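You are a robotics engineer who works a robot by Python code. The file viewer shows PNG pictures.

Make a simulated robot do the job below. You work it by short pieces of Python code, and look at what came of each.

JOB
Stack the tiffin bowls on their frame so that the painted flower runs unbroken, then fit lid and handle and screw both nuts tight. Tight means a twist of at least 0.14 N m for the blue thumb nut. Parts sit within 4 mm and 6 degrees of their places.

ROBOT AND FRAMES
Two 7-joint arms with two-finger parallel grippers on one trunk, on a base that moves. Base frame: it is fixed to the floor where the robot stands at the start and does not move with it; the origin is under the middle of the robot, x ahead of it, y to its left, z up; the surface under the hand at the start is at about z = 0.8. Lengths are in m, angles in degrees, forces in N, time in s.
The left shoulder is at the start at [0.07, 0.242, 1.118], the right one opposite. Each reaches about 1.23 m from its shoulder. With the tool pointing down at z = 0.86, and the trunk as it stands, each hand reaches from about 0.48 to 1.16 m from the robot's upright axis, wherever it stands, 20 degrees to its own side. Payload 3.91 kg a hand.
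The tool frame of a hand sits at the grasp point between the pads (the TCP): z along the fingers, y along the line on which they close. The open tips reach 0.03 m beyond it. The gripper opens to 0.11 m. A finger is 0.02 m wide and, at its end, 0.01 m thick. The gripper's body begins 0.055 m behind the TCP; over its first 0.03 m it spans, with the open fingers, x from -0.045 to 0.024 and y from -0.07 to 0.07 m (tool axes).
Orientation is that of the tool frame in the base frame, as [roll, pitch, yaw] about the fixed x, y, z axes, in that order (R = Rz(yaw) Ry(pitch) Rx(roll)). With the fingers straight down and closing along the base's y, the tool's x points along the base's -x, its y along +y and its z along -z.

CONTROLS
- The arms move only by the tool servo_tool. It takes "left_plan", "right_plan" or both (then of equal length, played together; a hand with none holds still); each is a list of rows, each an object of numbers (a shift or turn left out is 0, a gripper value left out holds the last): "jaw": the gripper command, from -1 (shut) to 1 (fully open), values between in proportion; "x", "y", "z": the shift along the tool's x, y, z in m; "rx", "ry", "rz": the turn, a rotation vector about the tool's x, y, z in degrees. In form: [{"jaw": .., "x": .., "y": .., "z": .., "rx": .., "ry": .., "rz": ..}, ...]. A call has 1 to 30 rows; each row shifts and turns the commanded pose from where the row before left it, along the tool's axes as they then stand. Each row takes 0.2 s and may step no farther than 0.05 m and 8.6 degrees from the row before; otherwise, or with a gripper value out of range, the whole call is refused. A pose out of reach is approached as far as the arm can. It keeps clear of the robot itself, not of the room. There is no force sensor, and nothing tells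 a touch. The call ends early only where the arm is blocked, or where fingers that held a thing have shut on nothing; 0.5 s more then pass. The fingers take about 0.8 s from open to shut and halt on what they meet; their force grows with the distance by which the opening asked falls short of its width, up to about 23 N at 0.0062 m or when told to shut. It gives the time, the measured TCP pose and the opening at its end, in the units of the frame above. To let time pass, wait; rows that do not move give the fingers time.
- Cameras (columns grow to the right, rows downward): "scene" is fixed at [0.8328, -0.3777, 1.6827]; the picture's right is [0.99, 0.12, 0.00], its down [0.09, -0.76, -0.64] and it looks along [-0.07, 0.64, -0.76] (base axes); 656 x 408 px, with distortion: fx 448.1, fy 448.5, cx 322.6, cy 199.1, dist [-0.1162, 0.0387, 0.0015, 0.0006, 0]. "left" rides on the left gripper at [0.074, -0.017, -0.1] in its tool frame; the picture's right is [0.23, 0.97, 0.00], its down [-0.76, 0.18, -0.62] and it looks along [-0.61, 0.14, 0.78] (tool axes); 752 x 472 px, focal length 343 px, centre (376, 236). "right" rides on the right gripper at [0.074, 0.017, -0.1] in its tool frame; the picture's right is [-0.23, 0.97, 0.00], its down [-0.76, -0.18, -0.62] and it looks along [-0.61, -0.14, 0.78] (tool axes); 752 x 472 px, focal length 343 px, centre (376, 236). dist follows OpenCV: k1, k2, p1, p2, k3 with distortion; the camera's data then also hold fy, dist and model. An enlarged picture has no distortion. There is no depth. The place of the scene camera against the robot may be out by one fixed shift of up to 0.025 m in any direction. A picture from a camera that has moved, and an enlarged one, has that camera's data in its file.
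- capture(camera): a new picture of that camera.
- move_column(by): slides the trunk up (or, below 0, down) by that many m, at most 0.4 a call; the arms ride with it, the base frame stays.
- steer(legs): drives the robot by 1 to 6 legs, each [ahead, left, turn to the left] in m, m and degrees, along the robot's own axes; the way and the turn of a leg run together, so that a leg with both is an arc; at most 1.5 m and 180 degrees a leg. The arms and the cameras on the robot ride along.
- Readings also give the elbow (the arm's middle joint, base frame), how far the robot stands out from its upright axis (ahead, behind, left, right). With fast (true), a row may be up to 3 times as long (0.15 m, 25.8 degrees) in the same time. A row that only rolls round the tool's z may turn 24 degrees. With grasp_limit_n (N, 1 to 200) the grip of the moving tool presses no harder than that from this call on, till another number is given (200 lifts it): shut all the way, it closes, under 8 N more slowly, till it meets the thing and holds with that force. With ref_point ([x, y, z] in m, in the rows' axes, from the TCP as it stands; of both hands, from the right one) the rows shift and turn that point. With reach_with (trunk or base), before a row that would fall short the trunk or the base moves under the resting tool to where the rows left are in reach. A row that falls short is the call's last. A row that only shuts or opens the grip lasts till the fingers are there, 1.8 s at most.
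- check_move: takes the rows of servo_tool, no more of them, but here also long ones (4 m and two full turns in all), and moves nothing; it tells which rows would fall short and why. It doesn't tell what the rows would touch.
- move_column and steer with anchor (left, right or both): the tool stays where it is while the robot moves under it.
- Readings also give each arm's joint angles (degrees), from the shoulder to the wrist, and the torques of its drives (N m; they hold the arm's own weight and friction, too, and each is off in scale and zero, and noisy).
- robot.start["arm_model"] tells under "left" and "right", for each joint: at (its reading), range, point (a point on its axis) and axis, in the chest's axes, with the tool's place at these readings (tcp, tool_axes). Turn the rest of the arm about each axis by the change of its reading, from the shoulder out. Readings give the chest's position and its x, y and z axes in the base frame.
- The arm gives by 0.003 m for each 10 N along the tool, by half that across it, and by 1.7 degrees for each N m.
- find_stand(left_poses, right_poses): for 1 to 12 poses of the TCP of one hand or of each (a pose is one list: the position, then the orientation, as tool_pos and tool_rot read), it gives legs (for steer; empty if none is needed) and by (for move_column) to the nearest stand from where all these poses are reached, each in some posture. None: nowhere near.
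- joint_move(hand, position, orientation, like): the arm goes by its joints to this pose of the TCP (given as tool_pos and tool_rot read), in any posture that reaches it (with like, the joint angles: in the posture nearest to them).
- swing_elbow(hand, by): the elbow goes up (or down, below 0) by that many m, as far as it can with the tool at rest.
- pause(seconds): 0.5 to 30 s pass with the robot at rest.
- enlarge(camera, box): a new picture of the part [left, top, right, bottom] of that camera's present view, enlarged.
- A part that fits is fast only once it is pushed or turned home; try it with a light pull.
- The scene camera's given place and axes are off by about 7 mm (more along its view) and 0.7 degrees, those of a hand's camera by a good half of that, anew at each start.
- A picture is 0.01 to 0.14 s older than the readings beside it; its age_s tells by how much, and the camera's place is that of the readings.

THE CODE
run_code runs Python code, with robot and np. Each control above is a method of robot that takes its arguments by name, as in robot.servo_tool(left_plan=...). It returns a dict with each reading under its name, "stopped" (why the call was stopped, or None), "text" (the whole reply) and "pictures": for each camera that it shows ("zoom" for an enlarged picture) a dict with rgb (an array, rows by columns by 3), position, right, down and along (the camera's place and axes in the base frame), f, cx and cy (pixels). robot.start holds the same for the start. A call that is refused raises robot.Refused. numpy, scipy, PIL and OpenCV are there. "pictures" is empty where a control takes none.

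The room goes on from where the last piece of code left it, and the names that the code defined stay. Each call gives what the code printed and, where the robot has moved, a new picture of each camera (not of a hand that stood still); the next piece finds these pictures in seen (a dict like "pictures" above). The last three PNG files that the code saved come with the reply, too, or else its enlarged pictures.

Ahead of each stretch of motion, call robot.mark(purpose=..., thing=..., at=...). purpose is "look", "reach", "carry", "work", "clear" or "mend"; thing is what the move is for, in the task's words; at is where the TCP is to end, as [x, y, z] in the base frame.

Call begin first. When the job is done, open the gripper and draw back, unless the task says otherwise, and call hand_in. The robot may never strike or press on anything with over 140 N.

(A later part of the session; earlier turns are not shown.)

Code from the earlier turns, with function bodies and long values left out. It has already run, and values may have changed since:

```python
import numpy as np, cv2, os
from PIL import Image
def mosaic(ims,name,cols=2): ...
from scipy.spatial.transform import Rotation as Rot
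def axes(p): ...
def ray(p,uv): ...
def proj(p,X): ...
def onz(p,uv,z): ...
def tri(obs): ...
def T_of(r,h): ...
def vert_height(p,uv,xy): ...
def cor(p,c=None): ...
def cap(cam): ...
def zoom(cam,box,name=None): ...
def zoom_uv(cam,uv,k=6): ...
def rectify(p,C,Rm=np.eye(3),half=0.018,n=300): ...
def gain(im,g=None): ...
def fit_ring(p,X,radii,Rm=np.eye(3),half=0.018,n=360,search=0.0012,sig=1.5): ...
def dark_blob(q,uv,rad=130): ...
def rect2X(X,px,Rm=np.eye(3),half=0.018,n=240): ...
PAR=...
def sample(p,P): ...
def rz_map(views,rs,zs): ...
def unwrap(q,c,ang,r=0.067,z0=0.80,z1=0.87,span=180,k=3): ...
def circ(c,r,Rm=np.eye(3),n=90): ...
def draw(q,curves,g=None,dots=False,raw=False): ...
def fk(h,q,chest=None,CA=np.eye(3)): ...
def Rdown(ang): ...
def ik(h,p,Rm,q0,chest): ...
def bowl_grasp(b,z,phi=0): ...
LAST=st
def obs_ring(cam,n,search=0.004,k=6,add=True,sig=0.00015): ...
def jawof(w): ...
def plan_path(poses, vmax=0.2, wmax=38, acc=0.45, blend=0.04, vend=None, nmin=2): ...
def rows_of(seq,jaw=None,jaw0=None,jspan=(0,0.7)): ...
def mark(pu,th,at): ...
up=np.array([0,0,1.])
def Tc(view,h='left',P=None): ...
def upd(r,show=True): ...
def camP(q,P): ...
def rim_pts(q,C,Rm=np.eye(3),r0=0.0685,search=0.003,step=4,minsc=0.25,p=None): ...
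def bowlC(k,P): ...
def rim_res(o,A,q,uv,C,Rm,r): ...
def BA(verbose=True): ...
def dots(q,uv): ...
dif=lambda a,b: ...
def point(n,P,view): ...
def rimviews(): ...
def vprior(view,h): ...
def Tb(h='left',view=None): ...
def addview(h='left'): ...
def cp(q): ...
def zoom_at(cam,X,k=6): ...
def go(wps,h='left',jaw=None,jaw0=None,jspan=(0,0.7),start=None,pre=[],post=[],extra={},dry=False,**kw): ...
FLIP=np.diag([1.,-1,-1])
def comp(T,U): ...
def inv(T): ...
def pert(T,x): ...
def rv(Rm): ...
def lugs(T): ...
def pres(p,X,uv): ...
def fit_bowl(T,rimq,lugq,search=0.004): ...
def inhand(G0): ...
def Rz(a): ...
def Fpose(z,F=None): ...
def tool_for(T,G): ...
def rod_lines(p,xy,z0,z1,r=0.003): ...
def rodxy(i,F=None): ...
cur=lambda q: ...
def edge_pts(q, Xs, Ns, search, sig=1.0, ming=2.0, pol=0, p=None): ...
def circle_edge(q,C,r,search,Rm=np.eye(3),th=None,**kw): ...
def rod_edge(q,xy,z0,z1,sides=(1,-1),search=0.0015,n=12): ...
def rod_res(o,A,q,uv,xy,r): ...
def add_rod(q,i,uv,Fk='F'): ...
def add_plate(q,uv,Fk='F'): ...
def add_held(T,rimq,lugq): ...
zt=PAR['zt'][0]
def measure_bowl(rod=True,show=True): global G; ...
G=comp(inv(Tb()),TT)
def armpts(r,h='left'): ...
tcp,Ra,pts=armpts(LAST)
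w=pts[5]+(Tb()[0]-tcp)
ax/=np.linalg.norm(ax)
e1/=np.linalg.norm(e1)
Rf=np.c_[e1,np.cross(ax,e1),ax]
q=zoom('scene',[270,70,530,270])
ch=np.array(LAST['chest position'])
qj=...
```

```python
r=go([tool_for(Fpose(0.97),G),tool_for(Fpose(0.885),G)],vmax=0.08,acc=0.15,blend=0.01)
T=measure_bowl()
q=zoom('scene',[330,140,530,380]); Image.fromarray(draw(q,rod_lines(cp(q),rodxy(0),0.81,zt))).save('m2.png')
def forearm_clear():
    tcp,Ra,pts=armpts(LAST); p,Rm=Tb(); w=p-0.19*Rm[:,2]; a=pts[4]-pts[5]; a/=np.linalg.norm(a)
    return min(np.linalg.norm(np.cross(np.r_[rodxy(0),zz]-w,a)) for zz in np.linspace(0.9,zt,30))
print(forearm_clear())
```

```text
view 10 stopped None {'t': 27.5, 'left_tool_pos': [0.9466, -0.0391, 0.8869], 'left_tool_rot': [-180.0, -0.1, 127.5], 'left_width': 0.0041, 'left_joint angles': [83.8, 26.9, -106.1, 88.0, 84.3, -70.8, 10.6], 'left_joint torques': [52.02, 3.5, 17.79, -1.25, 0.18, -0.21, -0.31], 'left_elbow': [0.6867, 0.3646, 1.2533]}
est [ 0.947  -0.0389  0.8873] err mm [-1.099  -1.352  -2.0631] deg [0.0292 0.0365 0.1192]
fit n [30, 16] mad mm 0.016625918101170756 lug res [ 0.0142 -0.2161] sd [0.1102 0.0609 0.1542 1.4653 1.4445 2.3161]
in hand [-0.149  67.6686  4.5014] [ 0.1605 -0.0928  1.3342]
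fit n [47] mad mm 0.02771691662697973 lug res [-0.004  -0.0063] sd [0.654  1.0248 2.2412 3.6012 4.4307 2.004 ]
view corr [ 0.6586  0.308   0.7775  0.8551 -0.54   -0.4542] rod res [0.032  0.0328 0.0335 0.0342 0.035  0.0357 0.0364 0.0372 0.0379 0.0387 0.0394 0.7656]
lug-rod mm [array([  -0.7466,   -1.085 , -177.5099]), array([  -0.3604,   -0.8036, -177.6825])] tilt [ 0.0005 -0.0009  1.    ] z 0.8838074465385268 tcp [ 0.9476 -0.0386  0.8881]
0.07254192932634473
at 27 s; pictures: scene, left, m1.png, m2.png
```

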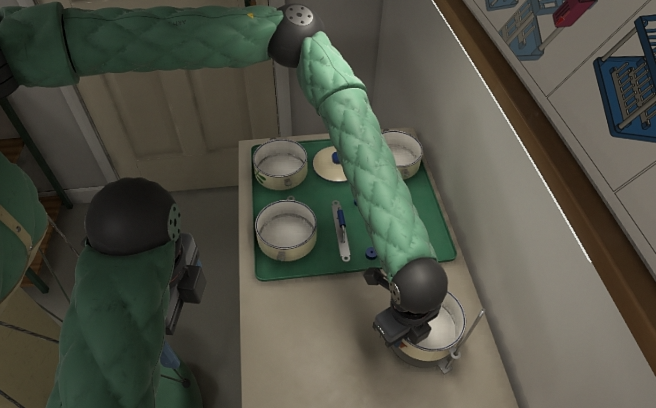

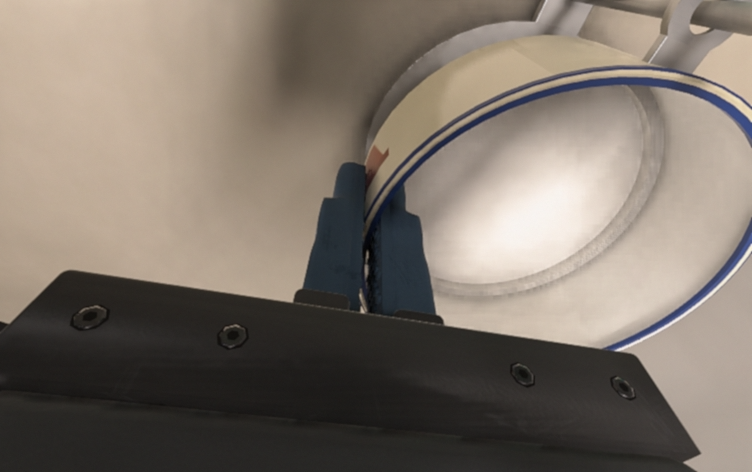

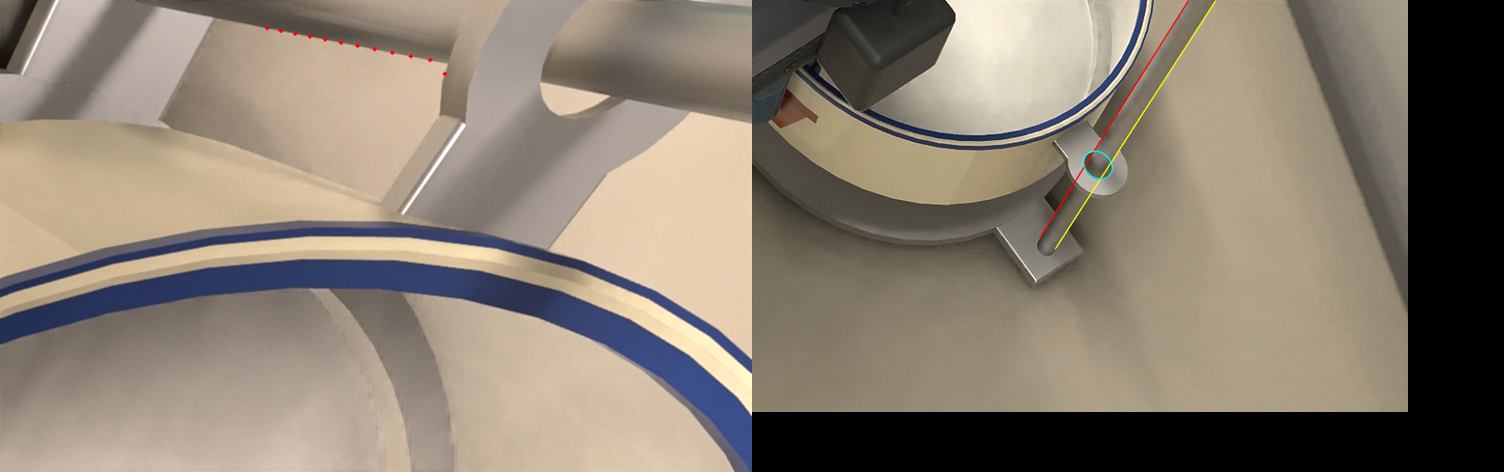

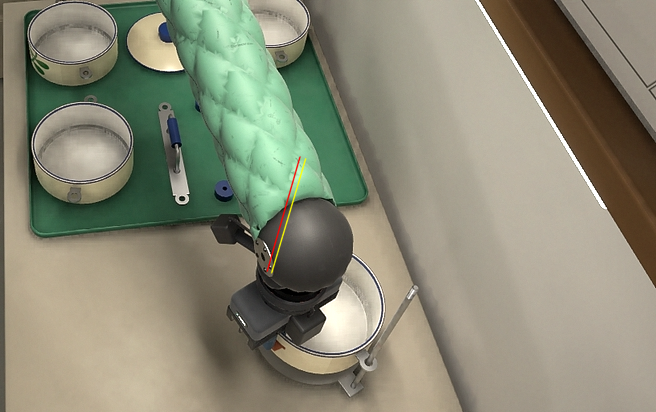

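```python
Tg=Fpose(0.8543); Tg=(Tg[0]+0.3*np.r_[(T[0]-Tg[0])[:2],0],Tg[1])
r=go([tool_for(Tg,G)],vmax=0.04,acc=0.1,vend=0.05)
T=measure_bowl(rod=False); print(forearm_clear())
```

```text
view 11 stopped None {'t': 29.0, 'left_tool_pos': [0.9464, -0.0378, 0.8585], 'left_tool_rot': [-180.0, -0.2, 127.5], 'left_width': 0.0041, 'left_joint angles': [81.8, 26.3, -106.4, 86.4, 82.9, -69.6, 10.1], 'left_joint torques': [53.06, 3.84, 16.11, -1.25, 0.2, -0.31, -0.21], 'left_elbow': [0.6871, 0.358, 1.2377]}
est [ 0.9471 -0.0381  0.8591] err mm [-0.7548 -0.3453  0.4858] deg [0.0082 0.1044 0.1844]
fit n [30, 16] mad mm 0.011991206539468946 lug res [ 0.0179 -0.1391] sd [0.1171 0.063  0.1644 1.4877 1.5156 2.3629]
in hand [-0.1611 67.6766  4.507 ] [ 0.1604 -0.1131  1.3858]
fit n [48] mad mm 0.0453698924966911 lug res [0.0171 0.3548] sd [0.2582 0.4365 0.9448 3.2415 4.4695 2.2881]
view corr [-0.2578 -0.6395  2.6921 -0.0382  0.0814 -0.5233] rod res []
lug-rod mm [array([  -1.4042,   -1.2149, -203.9591]), array([  -1.1633,   -1.0396, -204.1003])] tilt [0.0017 0.0002 1.    ] z 0.857373995235208 tcp [ 0.9469 -0.0387  0.8618]
0.06125456841272538
at 29 s; pictures: scene, left, m1.png
```

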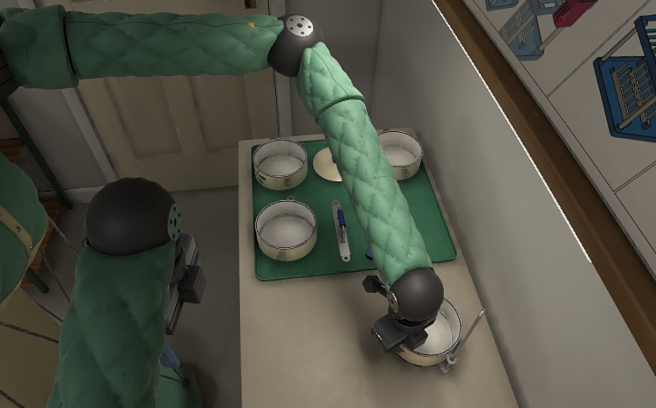

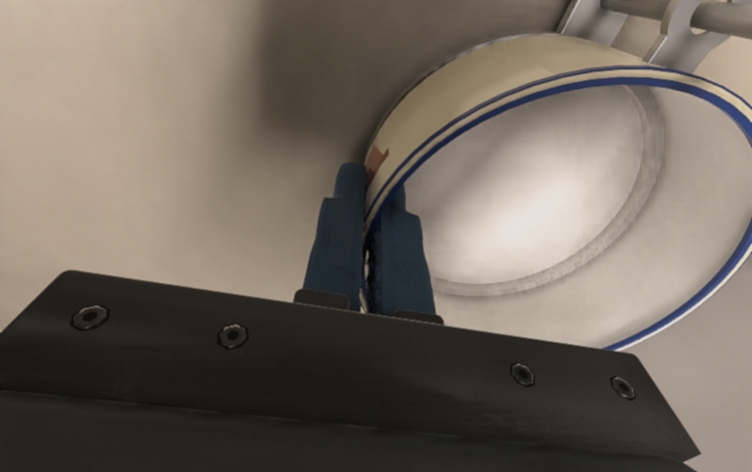

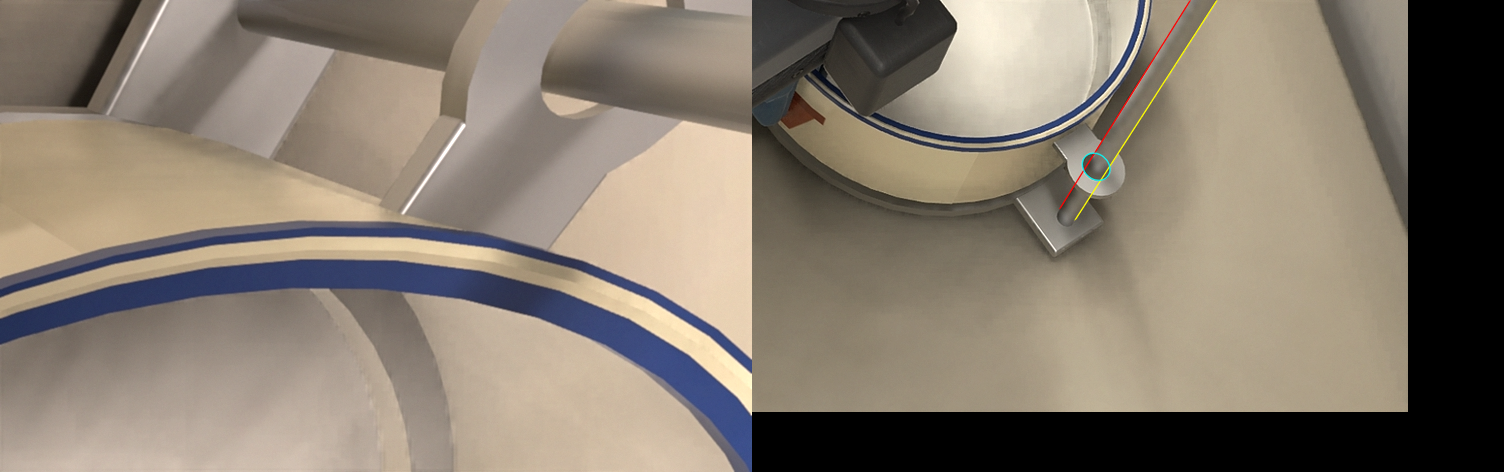

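```python
r=upd(robot.servo_tool(left_plan=[{'z':0.0012}]))
p,Rm=Tb()
pA,RA=bowl_grasp(PAR['A'],0.855)
w0=p+0.075*up; w1=p+0.13*up-0.08*Rm[:,1]
mark('clear','tiffin bowl with the flower pot',w1)
r=upd(robot.servo_tool(left_plan=[{'jaw':jawof(0.035)}]))
mark('reach','tiffin bowl with the leaves',pA)
r=go([(w0,Rm),(w1,Rm),(pA+0.12*up,RA),(pA+0.055*up,RA)],blend=[0.025,0.04,0.04],vmax=0.22)
```

```text
view 12 stopped None {'t': 29.7, 'left_tool_pos': [0.9472, -0.0374, 0.8583], 'left_tool_rot': [179.9, -0.2, 127.5], 'left_width': 0.0041, 'left_joint angles': [81.8, 26.2, -106.6, 86.1, 83.0, -69.3, 10.0], 'left_joint torques': [49.48, 3.25, 14.3, -0.75, 0.2, 0.11, -0.24], 'left_elbow': [0.6889, 0.3581, 1.238]}
view 13 stopped None {'t': 30.2, 'left_tool_pos': [0.9481, -0.0376, 0.8566], 'left_tool_rot': [-179.8, 0.3, 127.5], 'left_width': 0.035, 'left_joint angles': [81.6, 26.4, -106.5, 86.2, 83.1, -69.0, 9.8], 'left_joint torques': [51.89, 3.03, 15.38, -0.43, 0.31, -0.01, -0.21], 'left_elbow': [0.6849, 0.3606, 1.2338]}
view 14 stopped None {'t': 35.6, 'left_tool_pos': [0.5767, 0.3992, 0.9133], 'left_tool_rot': [-179.8, -0.1, 113.2], 'left_width': 0.035, 'left_joint angles': [84.7, 91.0, -113.6, 131.5, 69.7, -68.7, -22.3], 'left_joint torques': [14.61, 6.03, 11.74, 3.33, 0.34, -0.1, -0.23], 'left_elbow': [0.2187, 0.6928, 1.2995]}
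est [0.5779 0.399  0.9131] err mm [1.704  0.6282 3.0982] deg [ 0.0747  0.0847 -0.1193]
at 36 s; pictures: scene, left
```

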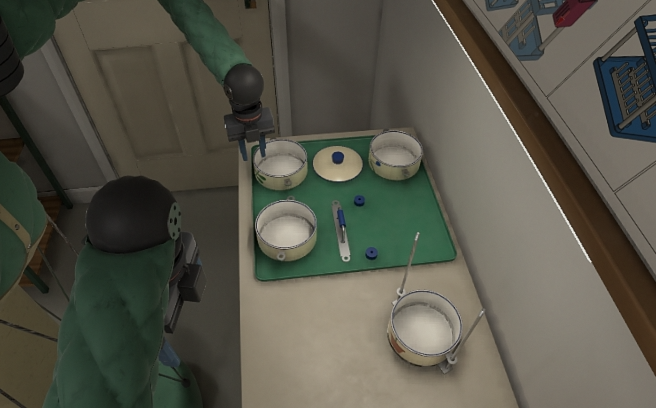

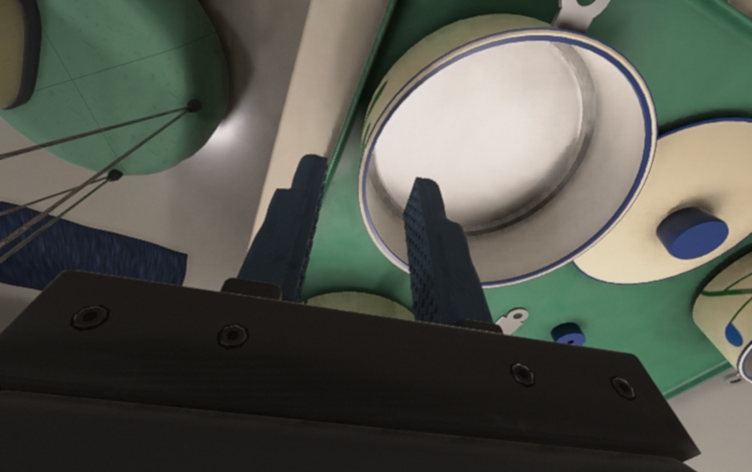

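```python
def Tbowl(k): 
    b=PAR[k]; return np.r_[b[:2],PAR['zl']],Rz(b[2])
def check_frame(ztop=0.9):
    q1=zoom('scene',[370,225,480,315]); q2=zoom('scene',[385,300,495,380]); o=[]
    for i,q in enumerate((q1,q2)):
        X=np.r_[rodxy(i),zt]; qq=zoom_at('scene',X); Xn,scl,v=fit_ring(cp(qq),X,[0.0019],half=0.008,search=0.0012); print('rod tip',i,(Xn-X)*1000,scl)
        o.append(draw(q,rod_lines(cp(q),rodxy(i),ztop,zt)))
    return o
def rel_bowl(k):
    T0=Tbowl(k); q=zoom('left',[300,0,752,300])
    T,vis=fit_bowl(T0,[q],[(zoom_at('left',lugs(T0)[0],5),0)]); print('bowl',k,'seen-expected',(T[0]-T0[0])*1000,rv(T[1]@T0[1].T)); return T,vis
TA,vis=rel_bowl('A')
o=check_frame()
T0=Fpose(0.8543); q=zoom_at('scene',T0[0],4.5); TD,vis2=fit_bowl(T0,[q],[(q,0),(q,1)]); print('D placed',(TD[0]-T0[0])*1000,rv(TD[1]@T0[1].T))
mosaic([vis[0],vis2[0]]+o,'m1.png')
```

```text
fit n [72] mad mm 0.024853282765420485 lug res [ 0.0148 -0.066 ] sd [0.0525 0.0322 0.1013 1.1763 1.3344 1.5667]
bowl A seen-expected [-1.1089 -0.4178  0.9692] [ 0.0855  0.1371 -0.0409]
rod tip 0 [-0.0979 -0.0084  0.    ] 1.0653576622414986
rod tip 1 [0.0258 0.0596 0.    ] 1.0542736406244282
fit n [90] mad mm 0.029098140147849894 lug res [-0.0025 -0.0497 -0.0118 -0.0903] sd [0.0789 0.1803 0.3553 1.4204 1.3048 1.2077]
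D placed [0.0932 0.0486 0.8368] [0.0128 0.0184 0.0492]
at 36 s; pictures: m1.png
```

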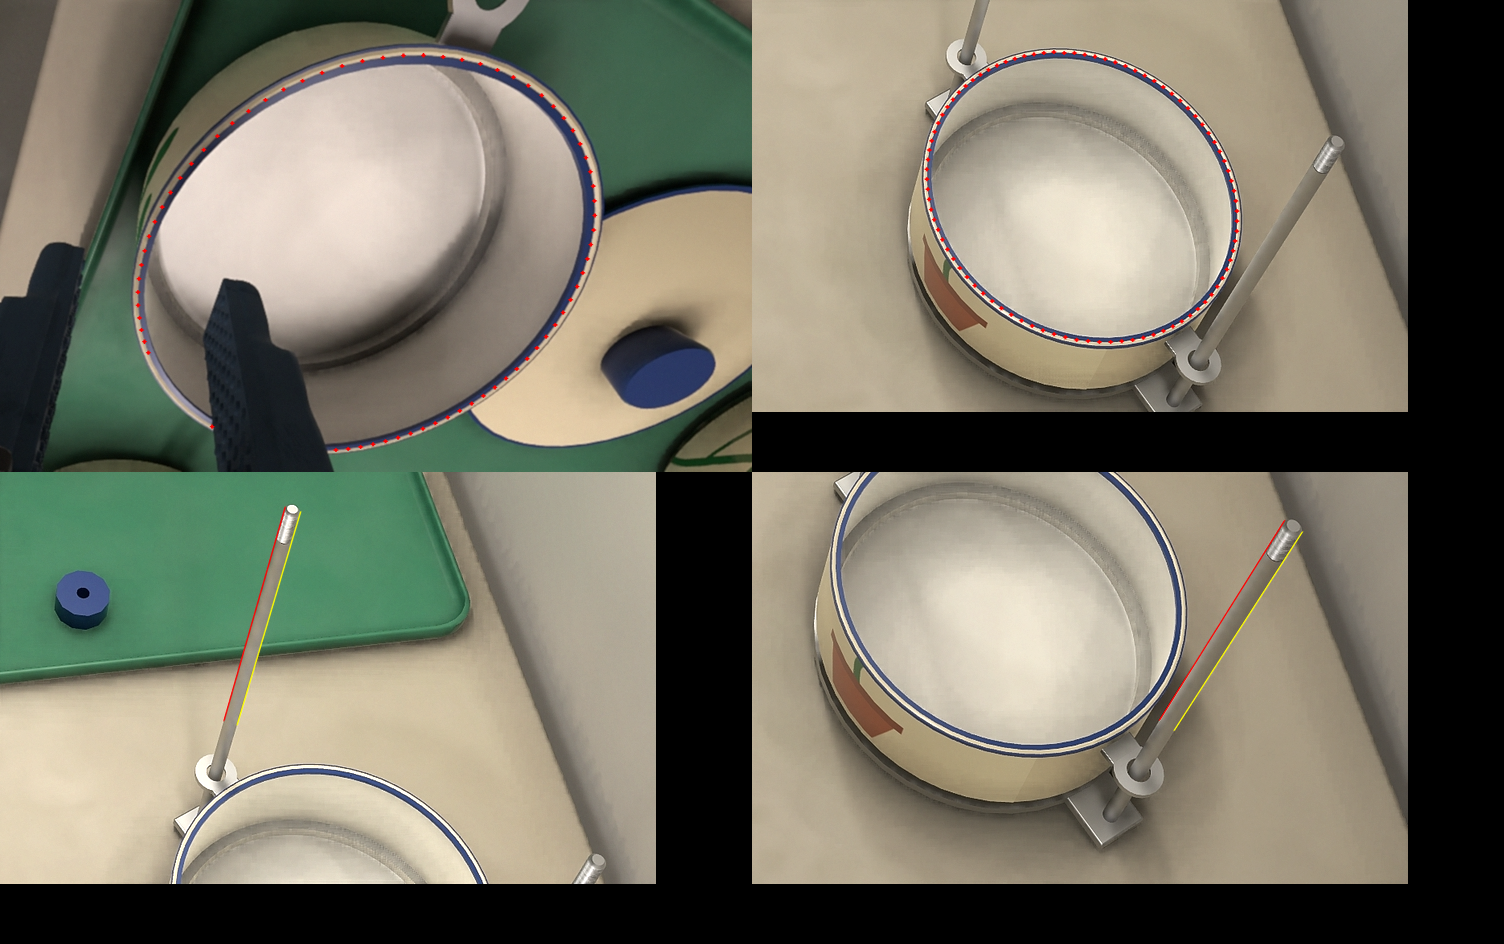

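```python
G0=(np.array([0,0.068,0.0045]),FLIP)
def level(T): return T[0],Rz(np.arctan2(T[1][1,0],T[1][0,0]))
tg=tool_for(level(TA),G0)
r=go([tg],vmax=0.1,acc=0.3)
G,vis=inhand(G0)
```

```text
view 15 stopped None {'t': 37.2, 'left_tool_pos': [0.5769, 0.4011, 0.8554], 'left_tool_rot': [-179.8, -0.1, 113.2], 'left_width': 0.035, 'left_joint angles': [79.8, 87.9, -115.7, 128.2, 65.2, -62.8, -20.1], 'left_joint torques': [16.09, 10.37, 12.38, 3.52, 0.42, -0.13, -0.31], 'left_elbow': [0.246, 0.6919, 1.2939]}
est [0.577  0.4007 0.8561] err mm [0.721  2.1603 0.1507] deg [ 0.0689  0.0634 -0.0355]
fit n [24, 16] mad mm 0.0213875467632782 lug res [ 0.012  -0.0445] sd [0.1255 0.0541 0.1619 1.3862 1.5383 1.8919]
in hand [-1.6006 67.7244  4.7089] [-0.0077 -0.0346 -0.135 ]
at 37 s; pictures: scene, left, 211_zoom.png, 212_zoom.png, 213_zoom.png
```

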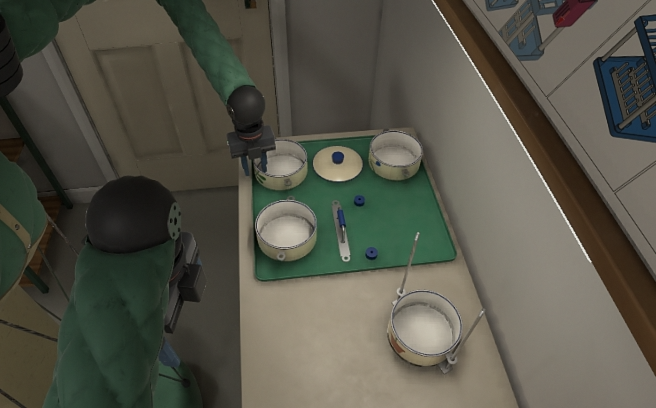

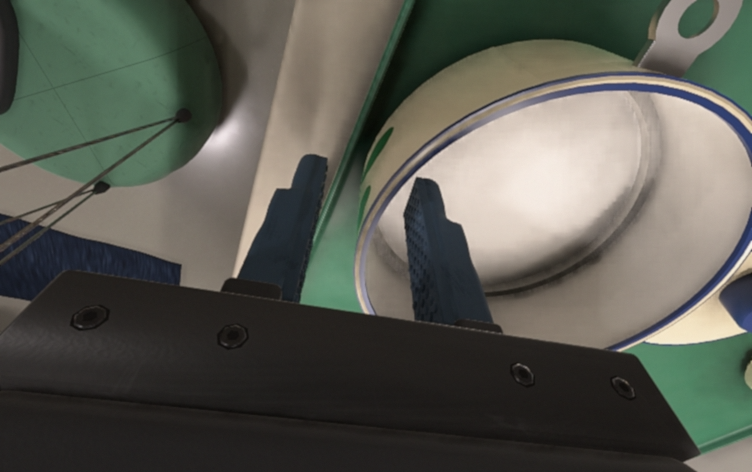

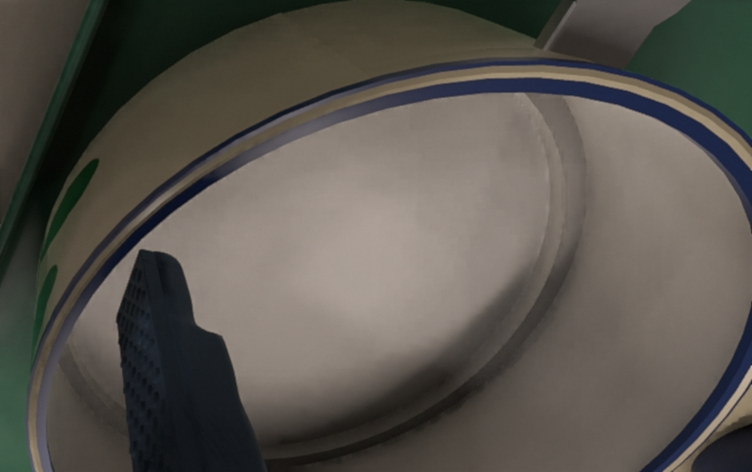

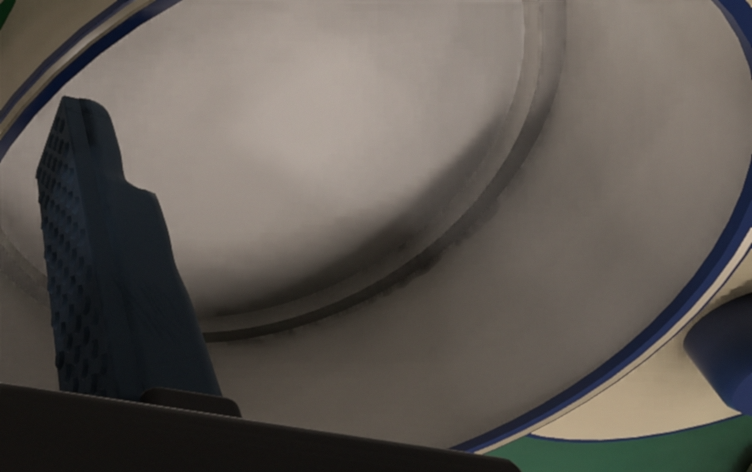

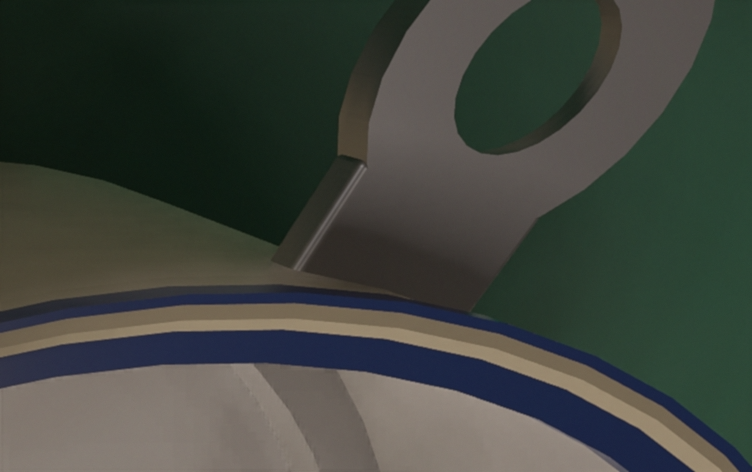

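```python
r=upd(robot.servo_tool(left_plan=[{'jaw':-1}]))
G,vis=inhand(G)
assert 0.002<LAST['left_width']<0.007
mark('carry','tiffin bowl with the leaves',tool_for(Fpose(0.906),G)[0])
T=comp(Tb(),G)
wps=[tool_for((T[0]+0.11*up,level(T)[1]),G),tool_for((np.array([0.83,0.205,1.14]),Rz(2.12)),G),tool_for(Fpose(1.14),G),tool_for(Fpose(zt+0.014),G)]
r=go(wps,blend=[0.04,0.06,0.028],vmax=0.21,acc=0.35,vend=0.2)
T=measure_bowl()
```

```text
view 16 stopped None {'t': 38.5, 'left_tool_pos': [0.5749, 0.4006, 0.8562], 'left_tool_rot': [-179.8, 0.0, 113.2], 'left_width': 0.0042, 'left_joint angles': [79.8, 88.1, -115.6, 128.3, 65.3, -62.8, -20.3], 'left_joint torques': [16.27, 9.32, 11.95, 2.29, 0.36, -0.2, -0.2], 'left_elbow': [0.2435, 0.6887, 1.2927]}
fit n [31, 17] mad mm 0.09840045522030438 lug res [-0.0048  0.5896] sd [0.1703 0.0938 0.2232 2.1963 2.4401 2.8018]
in hand [-0.2757 69.4596  7.231 ] [-0.912  -0.4329 -0.7772]
view 17 stopped None {'t': 44.1, 'left_tool_pos': [0.9445, -0.0382, 1.0812], 'left_tool_rot': [-179.0, -0.6, 124.8], 'left_width': 0.0042, 'left_joint angles': [96.3, 29.5, -102.5, 93.7, 95.5, -80.5, 8.0], 'left_joint torques': [51.67, 2.2, 18.01, -2.88, 0.46, -0.13, -0.47], 'left_elbow': [0.6795, 0.3906, 1.3625]}
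est [ 0.9454 -0.0384  1.0816] err mm [ 0.2109 -2.0258 -2.1171] deg [ 0.0822  0.0712 -0.3622]
fit n [32, 16] mad mm 0.021871333580808505 lug res [ 0.0095 -0.0379] sd [0.0843 0.0524 0.1276 1.3859 1.1981 1.8041]
in hand [ 0.1849 67.682   5.2767] [ 0.1746 -0.023  -1.4468]
fit n [50] mad mm 0.02062906631038891 lug res [-0.0225 -0.0411] sd [0.567  0.9068 1.5226 2.4344 3.0318 1.9672]
view corr [-0.8602  0.065   0.5478  0.5322 -0.4019 -0.2776] rod res [0.     0.0673]
lug-rod mm [array([-2.4165, -3.2047, 15.2411]), array([-1.7459, -2.7057, 13.6524])] tilt [0.0204 0.0031 0.9998] z 1.0758504388785932 tcp [ 0.9445 -0.0383  1.0822]
at 44 s; pictures: scene, left, m1.png
```

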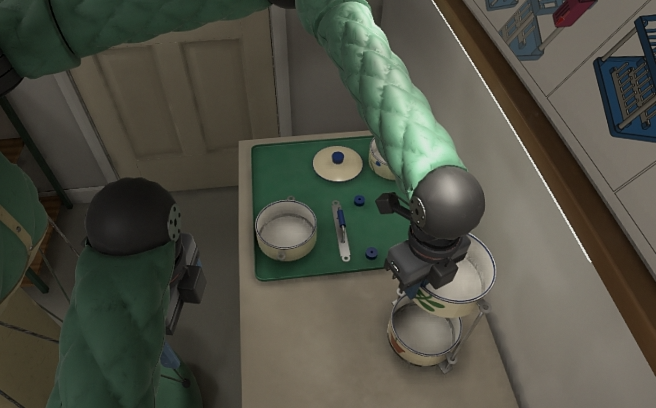

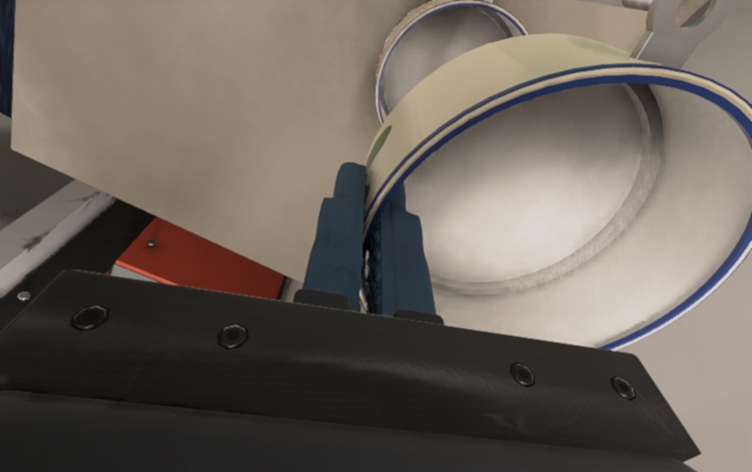

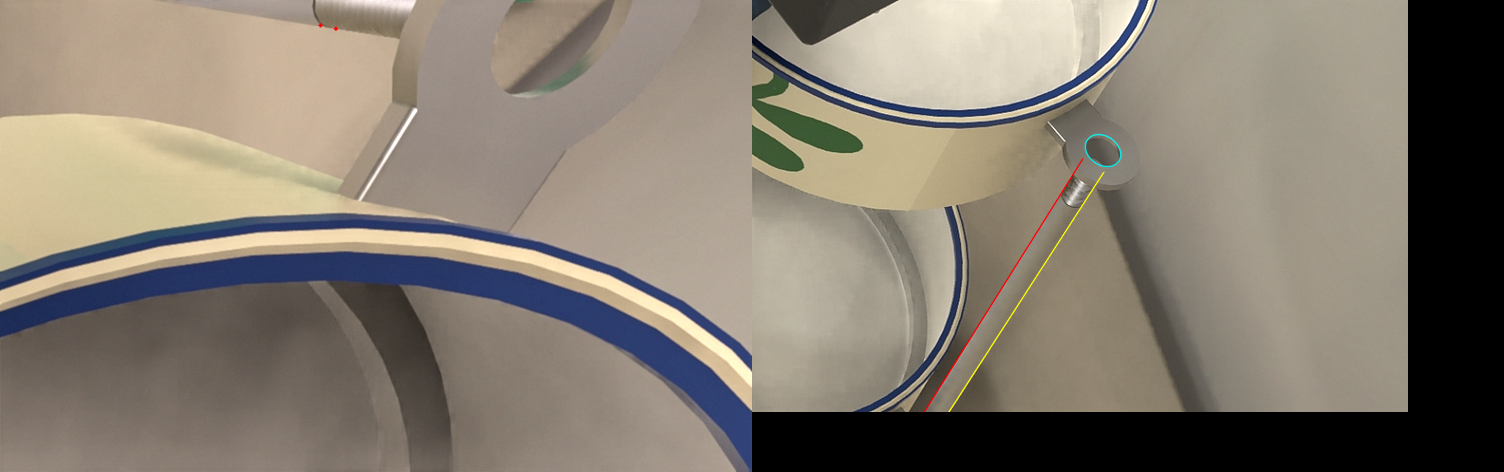

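```python
r=go([tool_for(Fpose(zt+0.006),G)],vmax=0.03,acc=0.1)
T=measure_bowl()
```

```text
view 18 stopped None {'t': 45.2, 'left_tool_pos': [0.9456, -0.0348, 1.0729], 'left_tool_rot': [-180.0, 0.1, 124.9], 'left_width': 0.0042, 'left_joint angles': [95.7, 29.8, -102.8, 94.0, 93.8, -79.4, 8.3], 'left_joint torques': [51.96, 1.84, 18.17, -2.91, 0.34, -0.11, -0.3], 'left_elbow': [0.6804, 0.3877, 1.3551]}
est [ 0.9463 -0.0354  1.0735] err mm [ 0.0519 -0.2969  1.0146] deg [-0.2196  0.0124  0.3065]
fit n [32, 16] mad mm 0.023937403415150164 lug res [ 0.0138 -0.0735] sd [0.0969 0.0537 0.1381 1.4071 1.3313 2.0297]
in hand [ 0.1803 67.7054  5.3125] [ 0.1537 -0.0166 -1.4498]
fit n [50] mad mm 0.018468356007432518 lug res [-0.0223 -0.0401] sd [0.5634 0.9003 1.5157 2.4465 3.0805 1.9261]
view corr [ 0.0747 -0.112  -0.3595  0.0408  0.081  -0.2941] rod res [ 0.0826  0.0829  0.0831  0.0833  0.0503  0.0838 -0.0491  0.0509]
lug-rod mm [array([-0.391 , -0.3886,  6.2252]), array([0.2942, 0.1125, 6.6871])] tilt [0.0001 0.0035 1.    ] z 1.0678598069205774 tcp [ 0.9464 -0.0355  1.0731]
at 45 s; pictures: scene, left, m1.png
```

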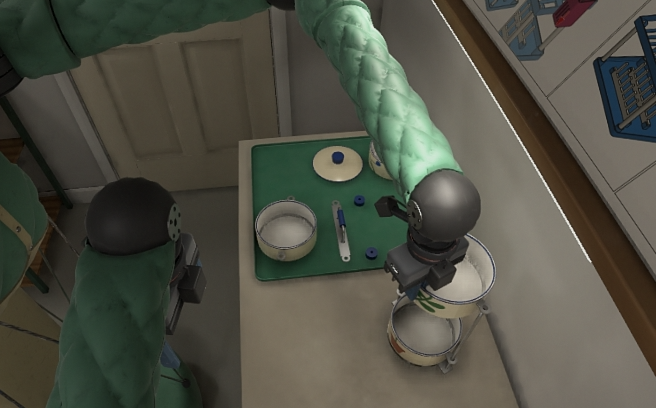

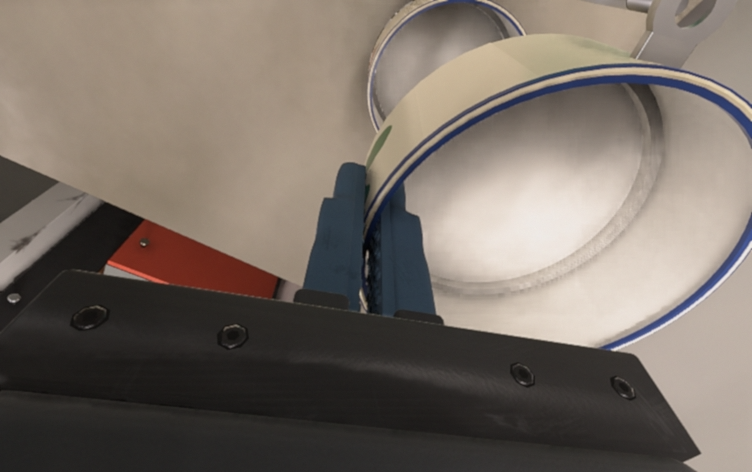

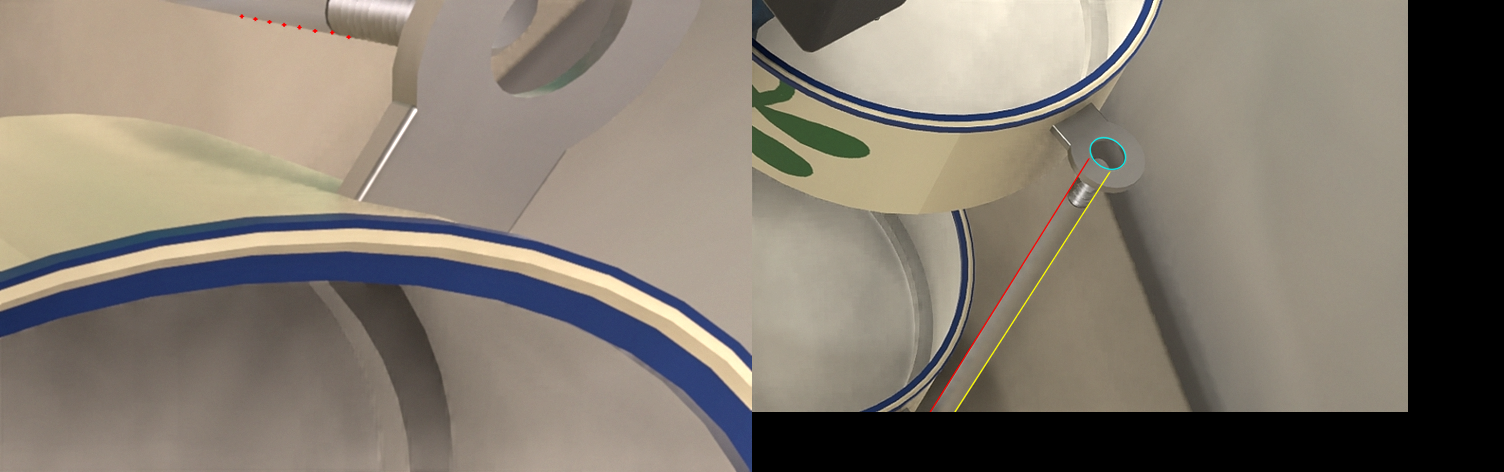

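```python
def part(T,z,k=0.5):
    # target on the frame axis at height z, correcting only the share k of the present error
    Tg=Fpose(z); return Tg[0]+(1-k)*np.r_[(T[0]-Tg[0])[:2],0],Rot.from_rotvec((1-k)*Rot.from_matrix(T[1]@Tg[1].T).as_rotvec()).as_matrix()@Tg[1]
r=go([tool_for(part(T,zt-0.004),G),tool_for(part(T,0.92),G)],vmax=0.08,acc=0.05,vend=0.15,blend=0.003)
T=measure_bowl()
```

```text
view 19 stopped None {'t': 48.6, 'left_tool_pos': [0.944, -0.033, 0.9262], 'left_tool_rot': [179.5, -0.1, 124.7], 'left_width': 0.0042, 'left_joint angles': [88.0, 27.7, -107.9, 90.4, 87.0, -71.1, 8.5], 'left_joint torques': [52.14, 2.23, 17.19, -1.8, 0.19, -0.24, -0.23], 'left_elbow': [0.6884, 0.3719, 1.2845]}
est [ 0.9448 -0.0331  0.9256] err mm [-1.5027  2.1888  0.404 ] deg [ 0.381  -0.2476  0.0402]
fit n [31, 16] mad mm 0.019551843760554077 lug res [ 0.0099 -0.2192] sd [0.1088 0.0571 0.1499 1.4286 1.4308 2.1409]
in hand [ 0.0438 67.7316  5.3367] [ 0.1335 -0.0352 -1.3829]
fit n [50] mad mm 0.013261131700831319 lug res [-0.0011 -0.0017] sd [0.6162 0.9854 2.0236 3.4368 3.8553 1.8798]
view corr [ 0.4057 -0.8158 -0.4073  0.2534  0.0621 -0.3621] rod res [0.0378 0.0384 0.0391 0.0731 0.0404 0.041  0.0417 0.0423 0.0429 0.0436 0.0442 0.0449]
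lug-rod mm [array([  -1.1295,    1.1756, -140.8152]), array([  -0.8981,    1.3441, -141.0394])] tilt [-0.0047 -0.0051  1.    ] z 0.9204763768326247 tcp [ 0.9452 -0.0339  0.9252]
at 49 s; pictures: scene, left, m1.png
```

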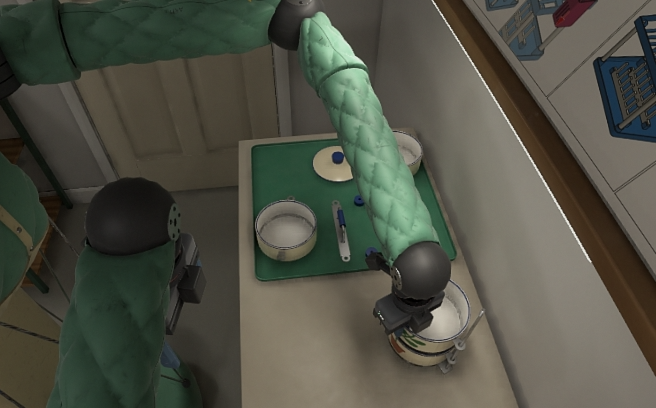

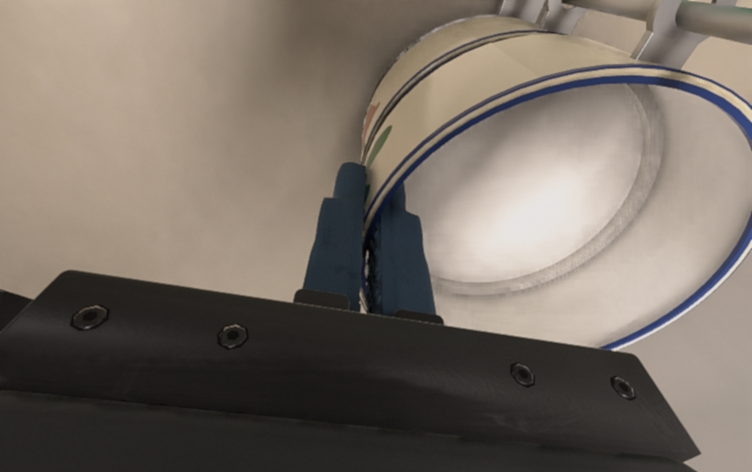

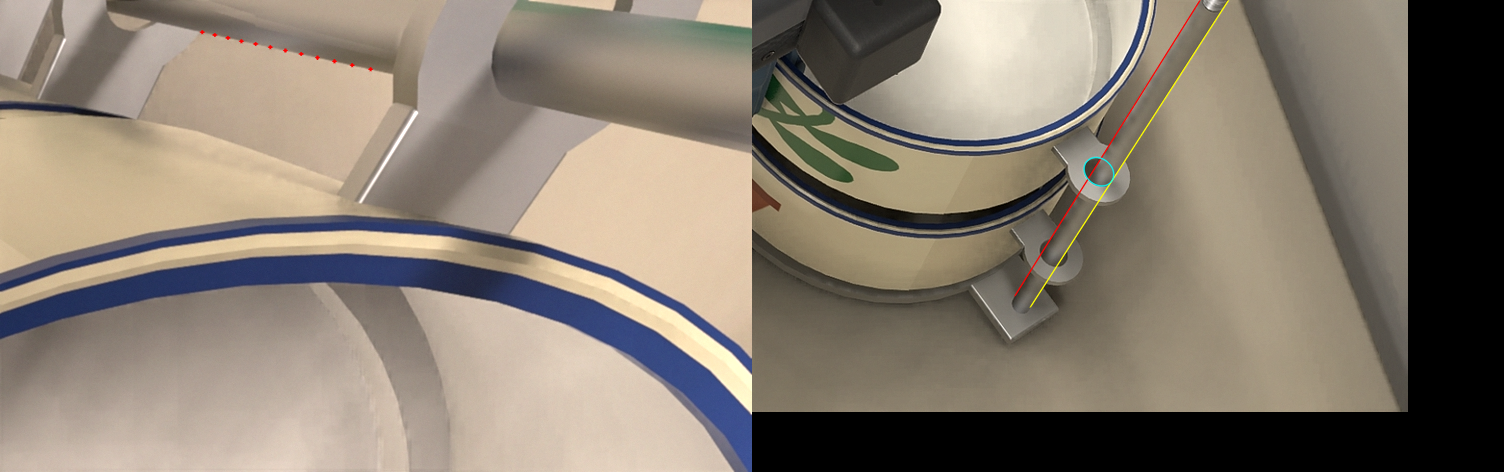

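```python
r=go([tool_for(part(T,0.914,0.9),G),tool_for(part(T,0.9045,0.9),G)],vmax=0.02,acc=0.05,blend=0.002)
T=measure_bowl(rod=False)
```

```text
view 20 stopped None {'t': 49.8, 'left_tool_pos': [0.9458, -0.0356, 0.9115], 'left_tool_rot': [179.8, -0.2, 124.8], 'left_width': 0.0042, 'left_joint angles': [86.9, 27.2, -107.9, 89.4, 86.6, -70.6, 8.2], 'left_joint torques': [53.72, 2.76, 16.88, -1.12, 0.25, -0.3, -0.32], 'left_elbow': [0.6884, 0.3664, 1.2754]}
est [ 0.947  -0.0359  0.9115] err mm [ 0.9017 -0.9863  1.8388] deg [ 0.1947 -0.0032  0.1485]
fit n [31, 16] mad mm 0.018891388928451994 lug res [ 0.013 -0.159] sd [0.1017 0.055  0.1407 1.3827 1.3748 2.1422]
in hand [ 0.1087 67.6853  5.2668] [ 0.1685 -0.0507 -1.4394]
fit n [48] mad mm 0.019683487698339556 lug res [0.0084 0.0131] sd [0.6215 0.9673 2.0692 3.3144 4.3159 2.0109]
view corr [-0.0197  0.1047  0.1717 -0.007  -0.1023 -0.1429] rod res []
lug-rod mm [array([   0.3696,   -0.7522, -154.4745]), array([   0.8537,   -0.3987, -154.8925])] tilt [-0.0003 -0.0033  1.    ] z 0.9067201637031906 tcp [ 0.947  -0.0358  0.9116]
at 50 s; pictures: scene, left, m1.png
```

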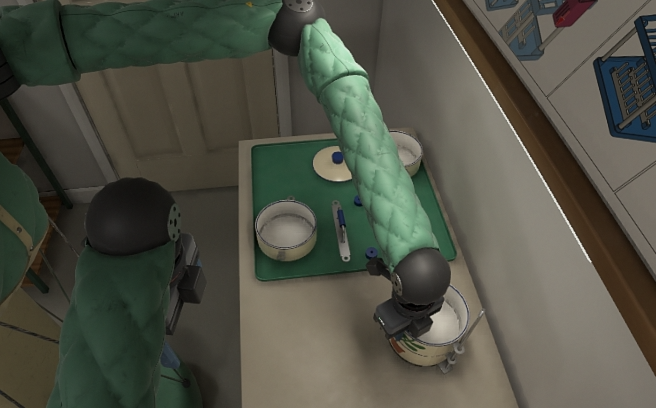

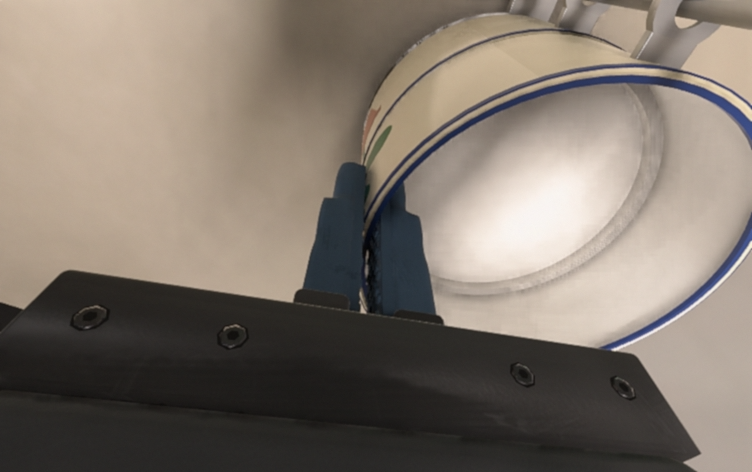

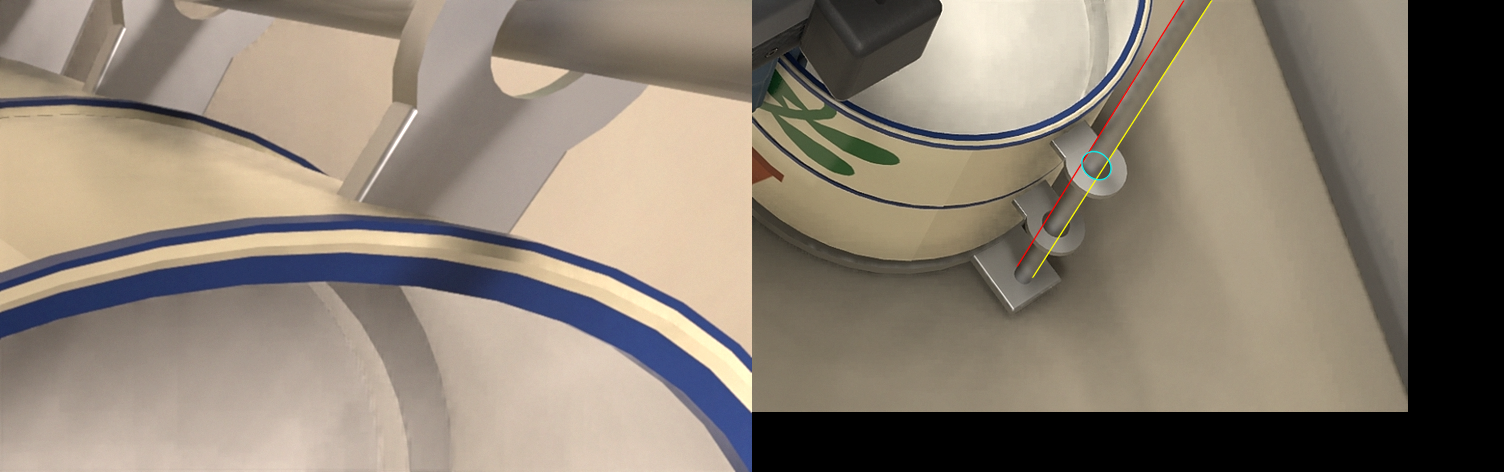

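```python
mark('work','tiffin bowl with the leaves',Tb()[0]-0.002*up)
r=upd(robot.servo_tool(left_plan=[{'z':0.002},{'z':0.0015},{}]))
T=measure_bowl(rod=False)
```

```text
view 21 stopped None {'t': 50.5, 'left_tool_pos': [0.9458, -0.036, 0.9114], 'left_tool_rot': [179.7, -0.2, 124.8], 'left_width': 0.0042, 'left_joint angles': [86.8, 27.1, -107.8, 89.1, 86.5, -70.6, 8.1], 'left_joint torques': [47.44, 2.05, 14.16, -1.56, 0.07, 0.43, -0.31], 'left_elbow': [0.6879, 0.3673, 1.2743]}
fit n [31, 16] mad mm 0.018774499926127453 lug res [ 0.0137 -0.1389] sd [0.1054 0.0562 0.1463 1.4185 1.4158 2.1657]
in hand [ 0.1292 67.696   5.2885] [ 0.1495 -0.045  -1.441 ]
fit n [48] mad mm 0.02260746320888185 lug res [0.0134 0.0215] sd [0.6238 0.9723 2.0828 3.347  4.3107 2.006 ]
view corr [ 0.4256 -0.2243  0.1987 -0.1336 -0.1097 -0.3691] rod res []
lug-rod mm [array([   0.3658,   -1.0152, -154.9507]), array([   0.9458,   -0.5916, -155.3367])] tilt [-0.002  -0.0043  1.    ] z 0.9062599819709085 tcp [ 0.9471 -0.0361  0.9111]
at 51 s; pictures: scene, m1.png
```

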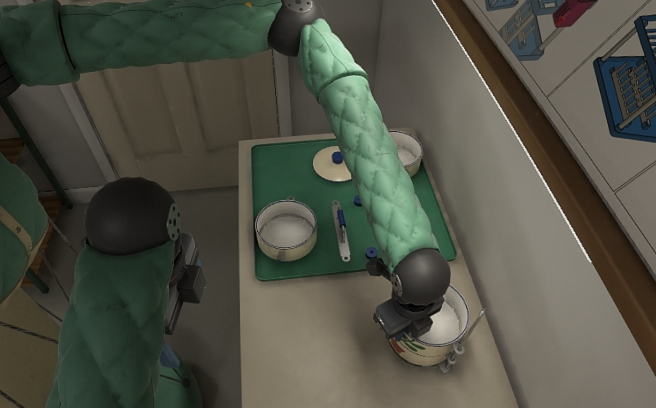

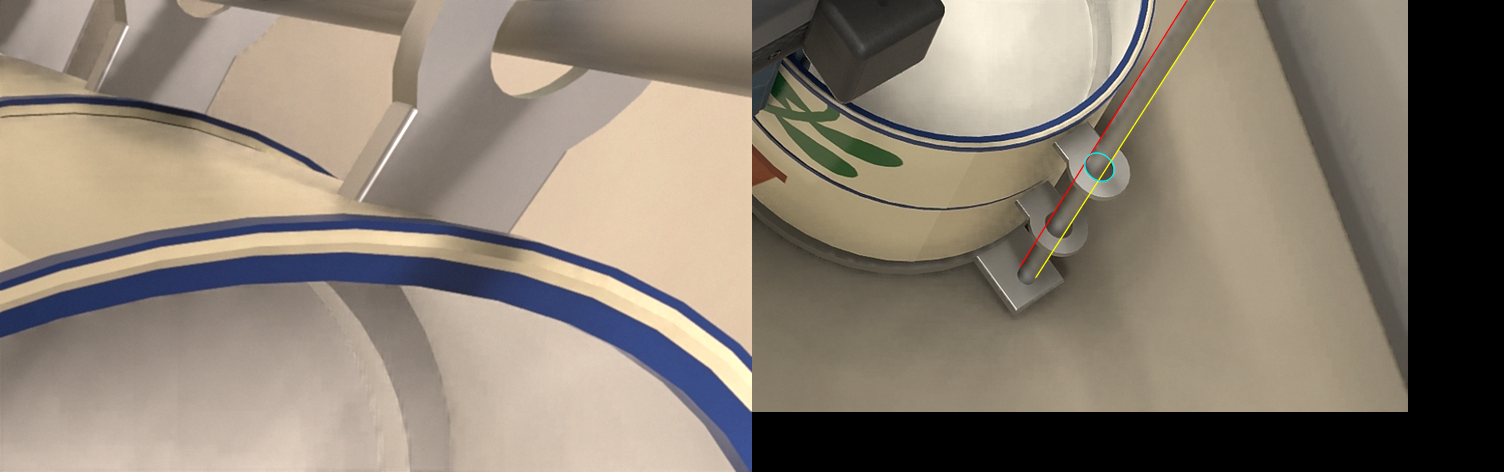

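```python
def release_and_go(name_from,name_to,tgt,via=[],w=0.035,wnext=None):
    p,Rm=Tb(); w0=p+0.07*up; w1=p+0.11*up-0.08*Rm[:,1]
    mark('clear',name_from,w1)
    upd(robot.servo_tool(left_plan=[{'z':-0.002,'jaw':jawof(w)},{}]))
    mark('reach',name_to,tgt[0])
    return go([(w0,Rm),(w1,Rm)]+via+[(tgt[0]+0.12*up,tgt[1]),(tgt[0]+0.055*up,tgt[1])],blend=[0.025,0.04]+[0.08]*len(via)+[0.04],vmax=0.22)
tg=tool_for(Tbowl('B'),G0)
r=release_and_go('tiffin bowl with the leaves','tiffin bowl with the buds',tg,via=[(np.array([0.80,0.06,1.03]),Rdown(2.1))])
TB,vis=rel_bowl('B')
o=check_frame(0.95)
T0=Fpose(0.9063); q=zoom_at('scene',T0[0]-0.02*up,4); TD,vis2=fit_bowl(T0,[q],[(q,0),(q,1)]); print('A placed',(TD[0]-T0[0])*1000,rv(TD[1]@T0[1].T))
mosaic([vis[0],vis2[0]],'m1.png')
```

```text
view 22 stopped None {'t': 51.2, 'left_tool_pos': [0.9476, -0.0349, 0.9081], 'left_tool_rot': [-179.9, 0.2, 124.8], 'left_width': 0.0352, 'left_joint angles': [86.6, 27.4, -107.7, 89.3, 86.5, -70.2, 8.0], 'left_joint torques': [51.36, 3.09, 16.2, -1.24, 0.35, -0.1, -0.42], 'left_elbow': [0.6896, 0.3702, 1.2744]}
view 23 stopped None {'t': 56.4, 'left_tool_pos': [0.8789, 0.4744, 0.9111], 'left_tool_rot': [-179.9, 0.1, 108.1], 'left_width': 0.0352, 'left_joint angles': [89.8, 66.9, -112.5, 92.0, 88.8, -67.0, -46.3], 'left_joint torques': [35.85, 1.65, 15.85, -1.9, 0.29, -0.11, -0.32], 'left_elbow': [0.4372, 0.6357, 1.3044]}
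est [0.8796 0.4743 0.9109] err mm [ 2.2106 -0.3267  0.9212] deg [-0.0841  0.0338 -0.1588]
fit n [80] mad mm 0.03177341156500313 lug res [ 0.0162 -0.0989] sd [0.041  0.0327 0.0688 1.1503 1.0313 1.6047]
bowl B seen-expected [-0.0137  0.4996  0.1716] [ 0.1009  0.0897 -0.0395]
rod tip 0 [-0.1029 -0.0305  0.    ] 1.0700768306848656
rod tip 1 [0.0155 0.0294 0.    ] 1.054815403778328
fit n [90] mad mm 0.032484290476114674 lug res [ 0.0093 -0.0395  0.0068 -0.0407] sd [0.0759 0.1702 0.3177 1.3221 1.1988 1.1493]
A placed [ 0.9837 -0.4213 -0.5649] [0.0732 0.0156 0.2247]
at 56 s; pictures: scene, left, m1.png
```

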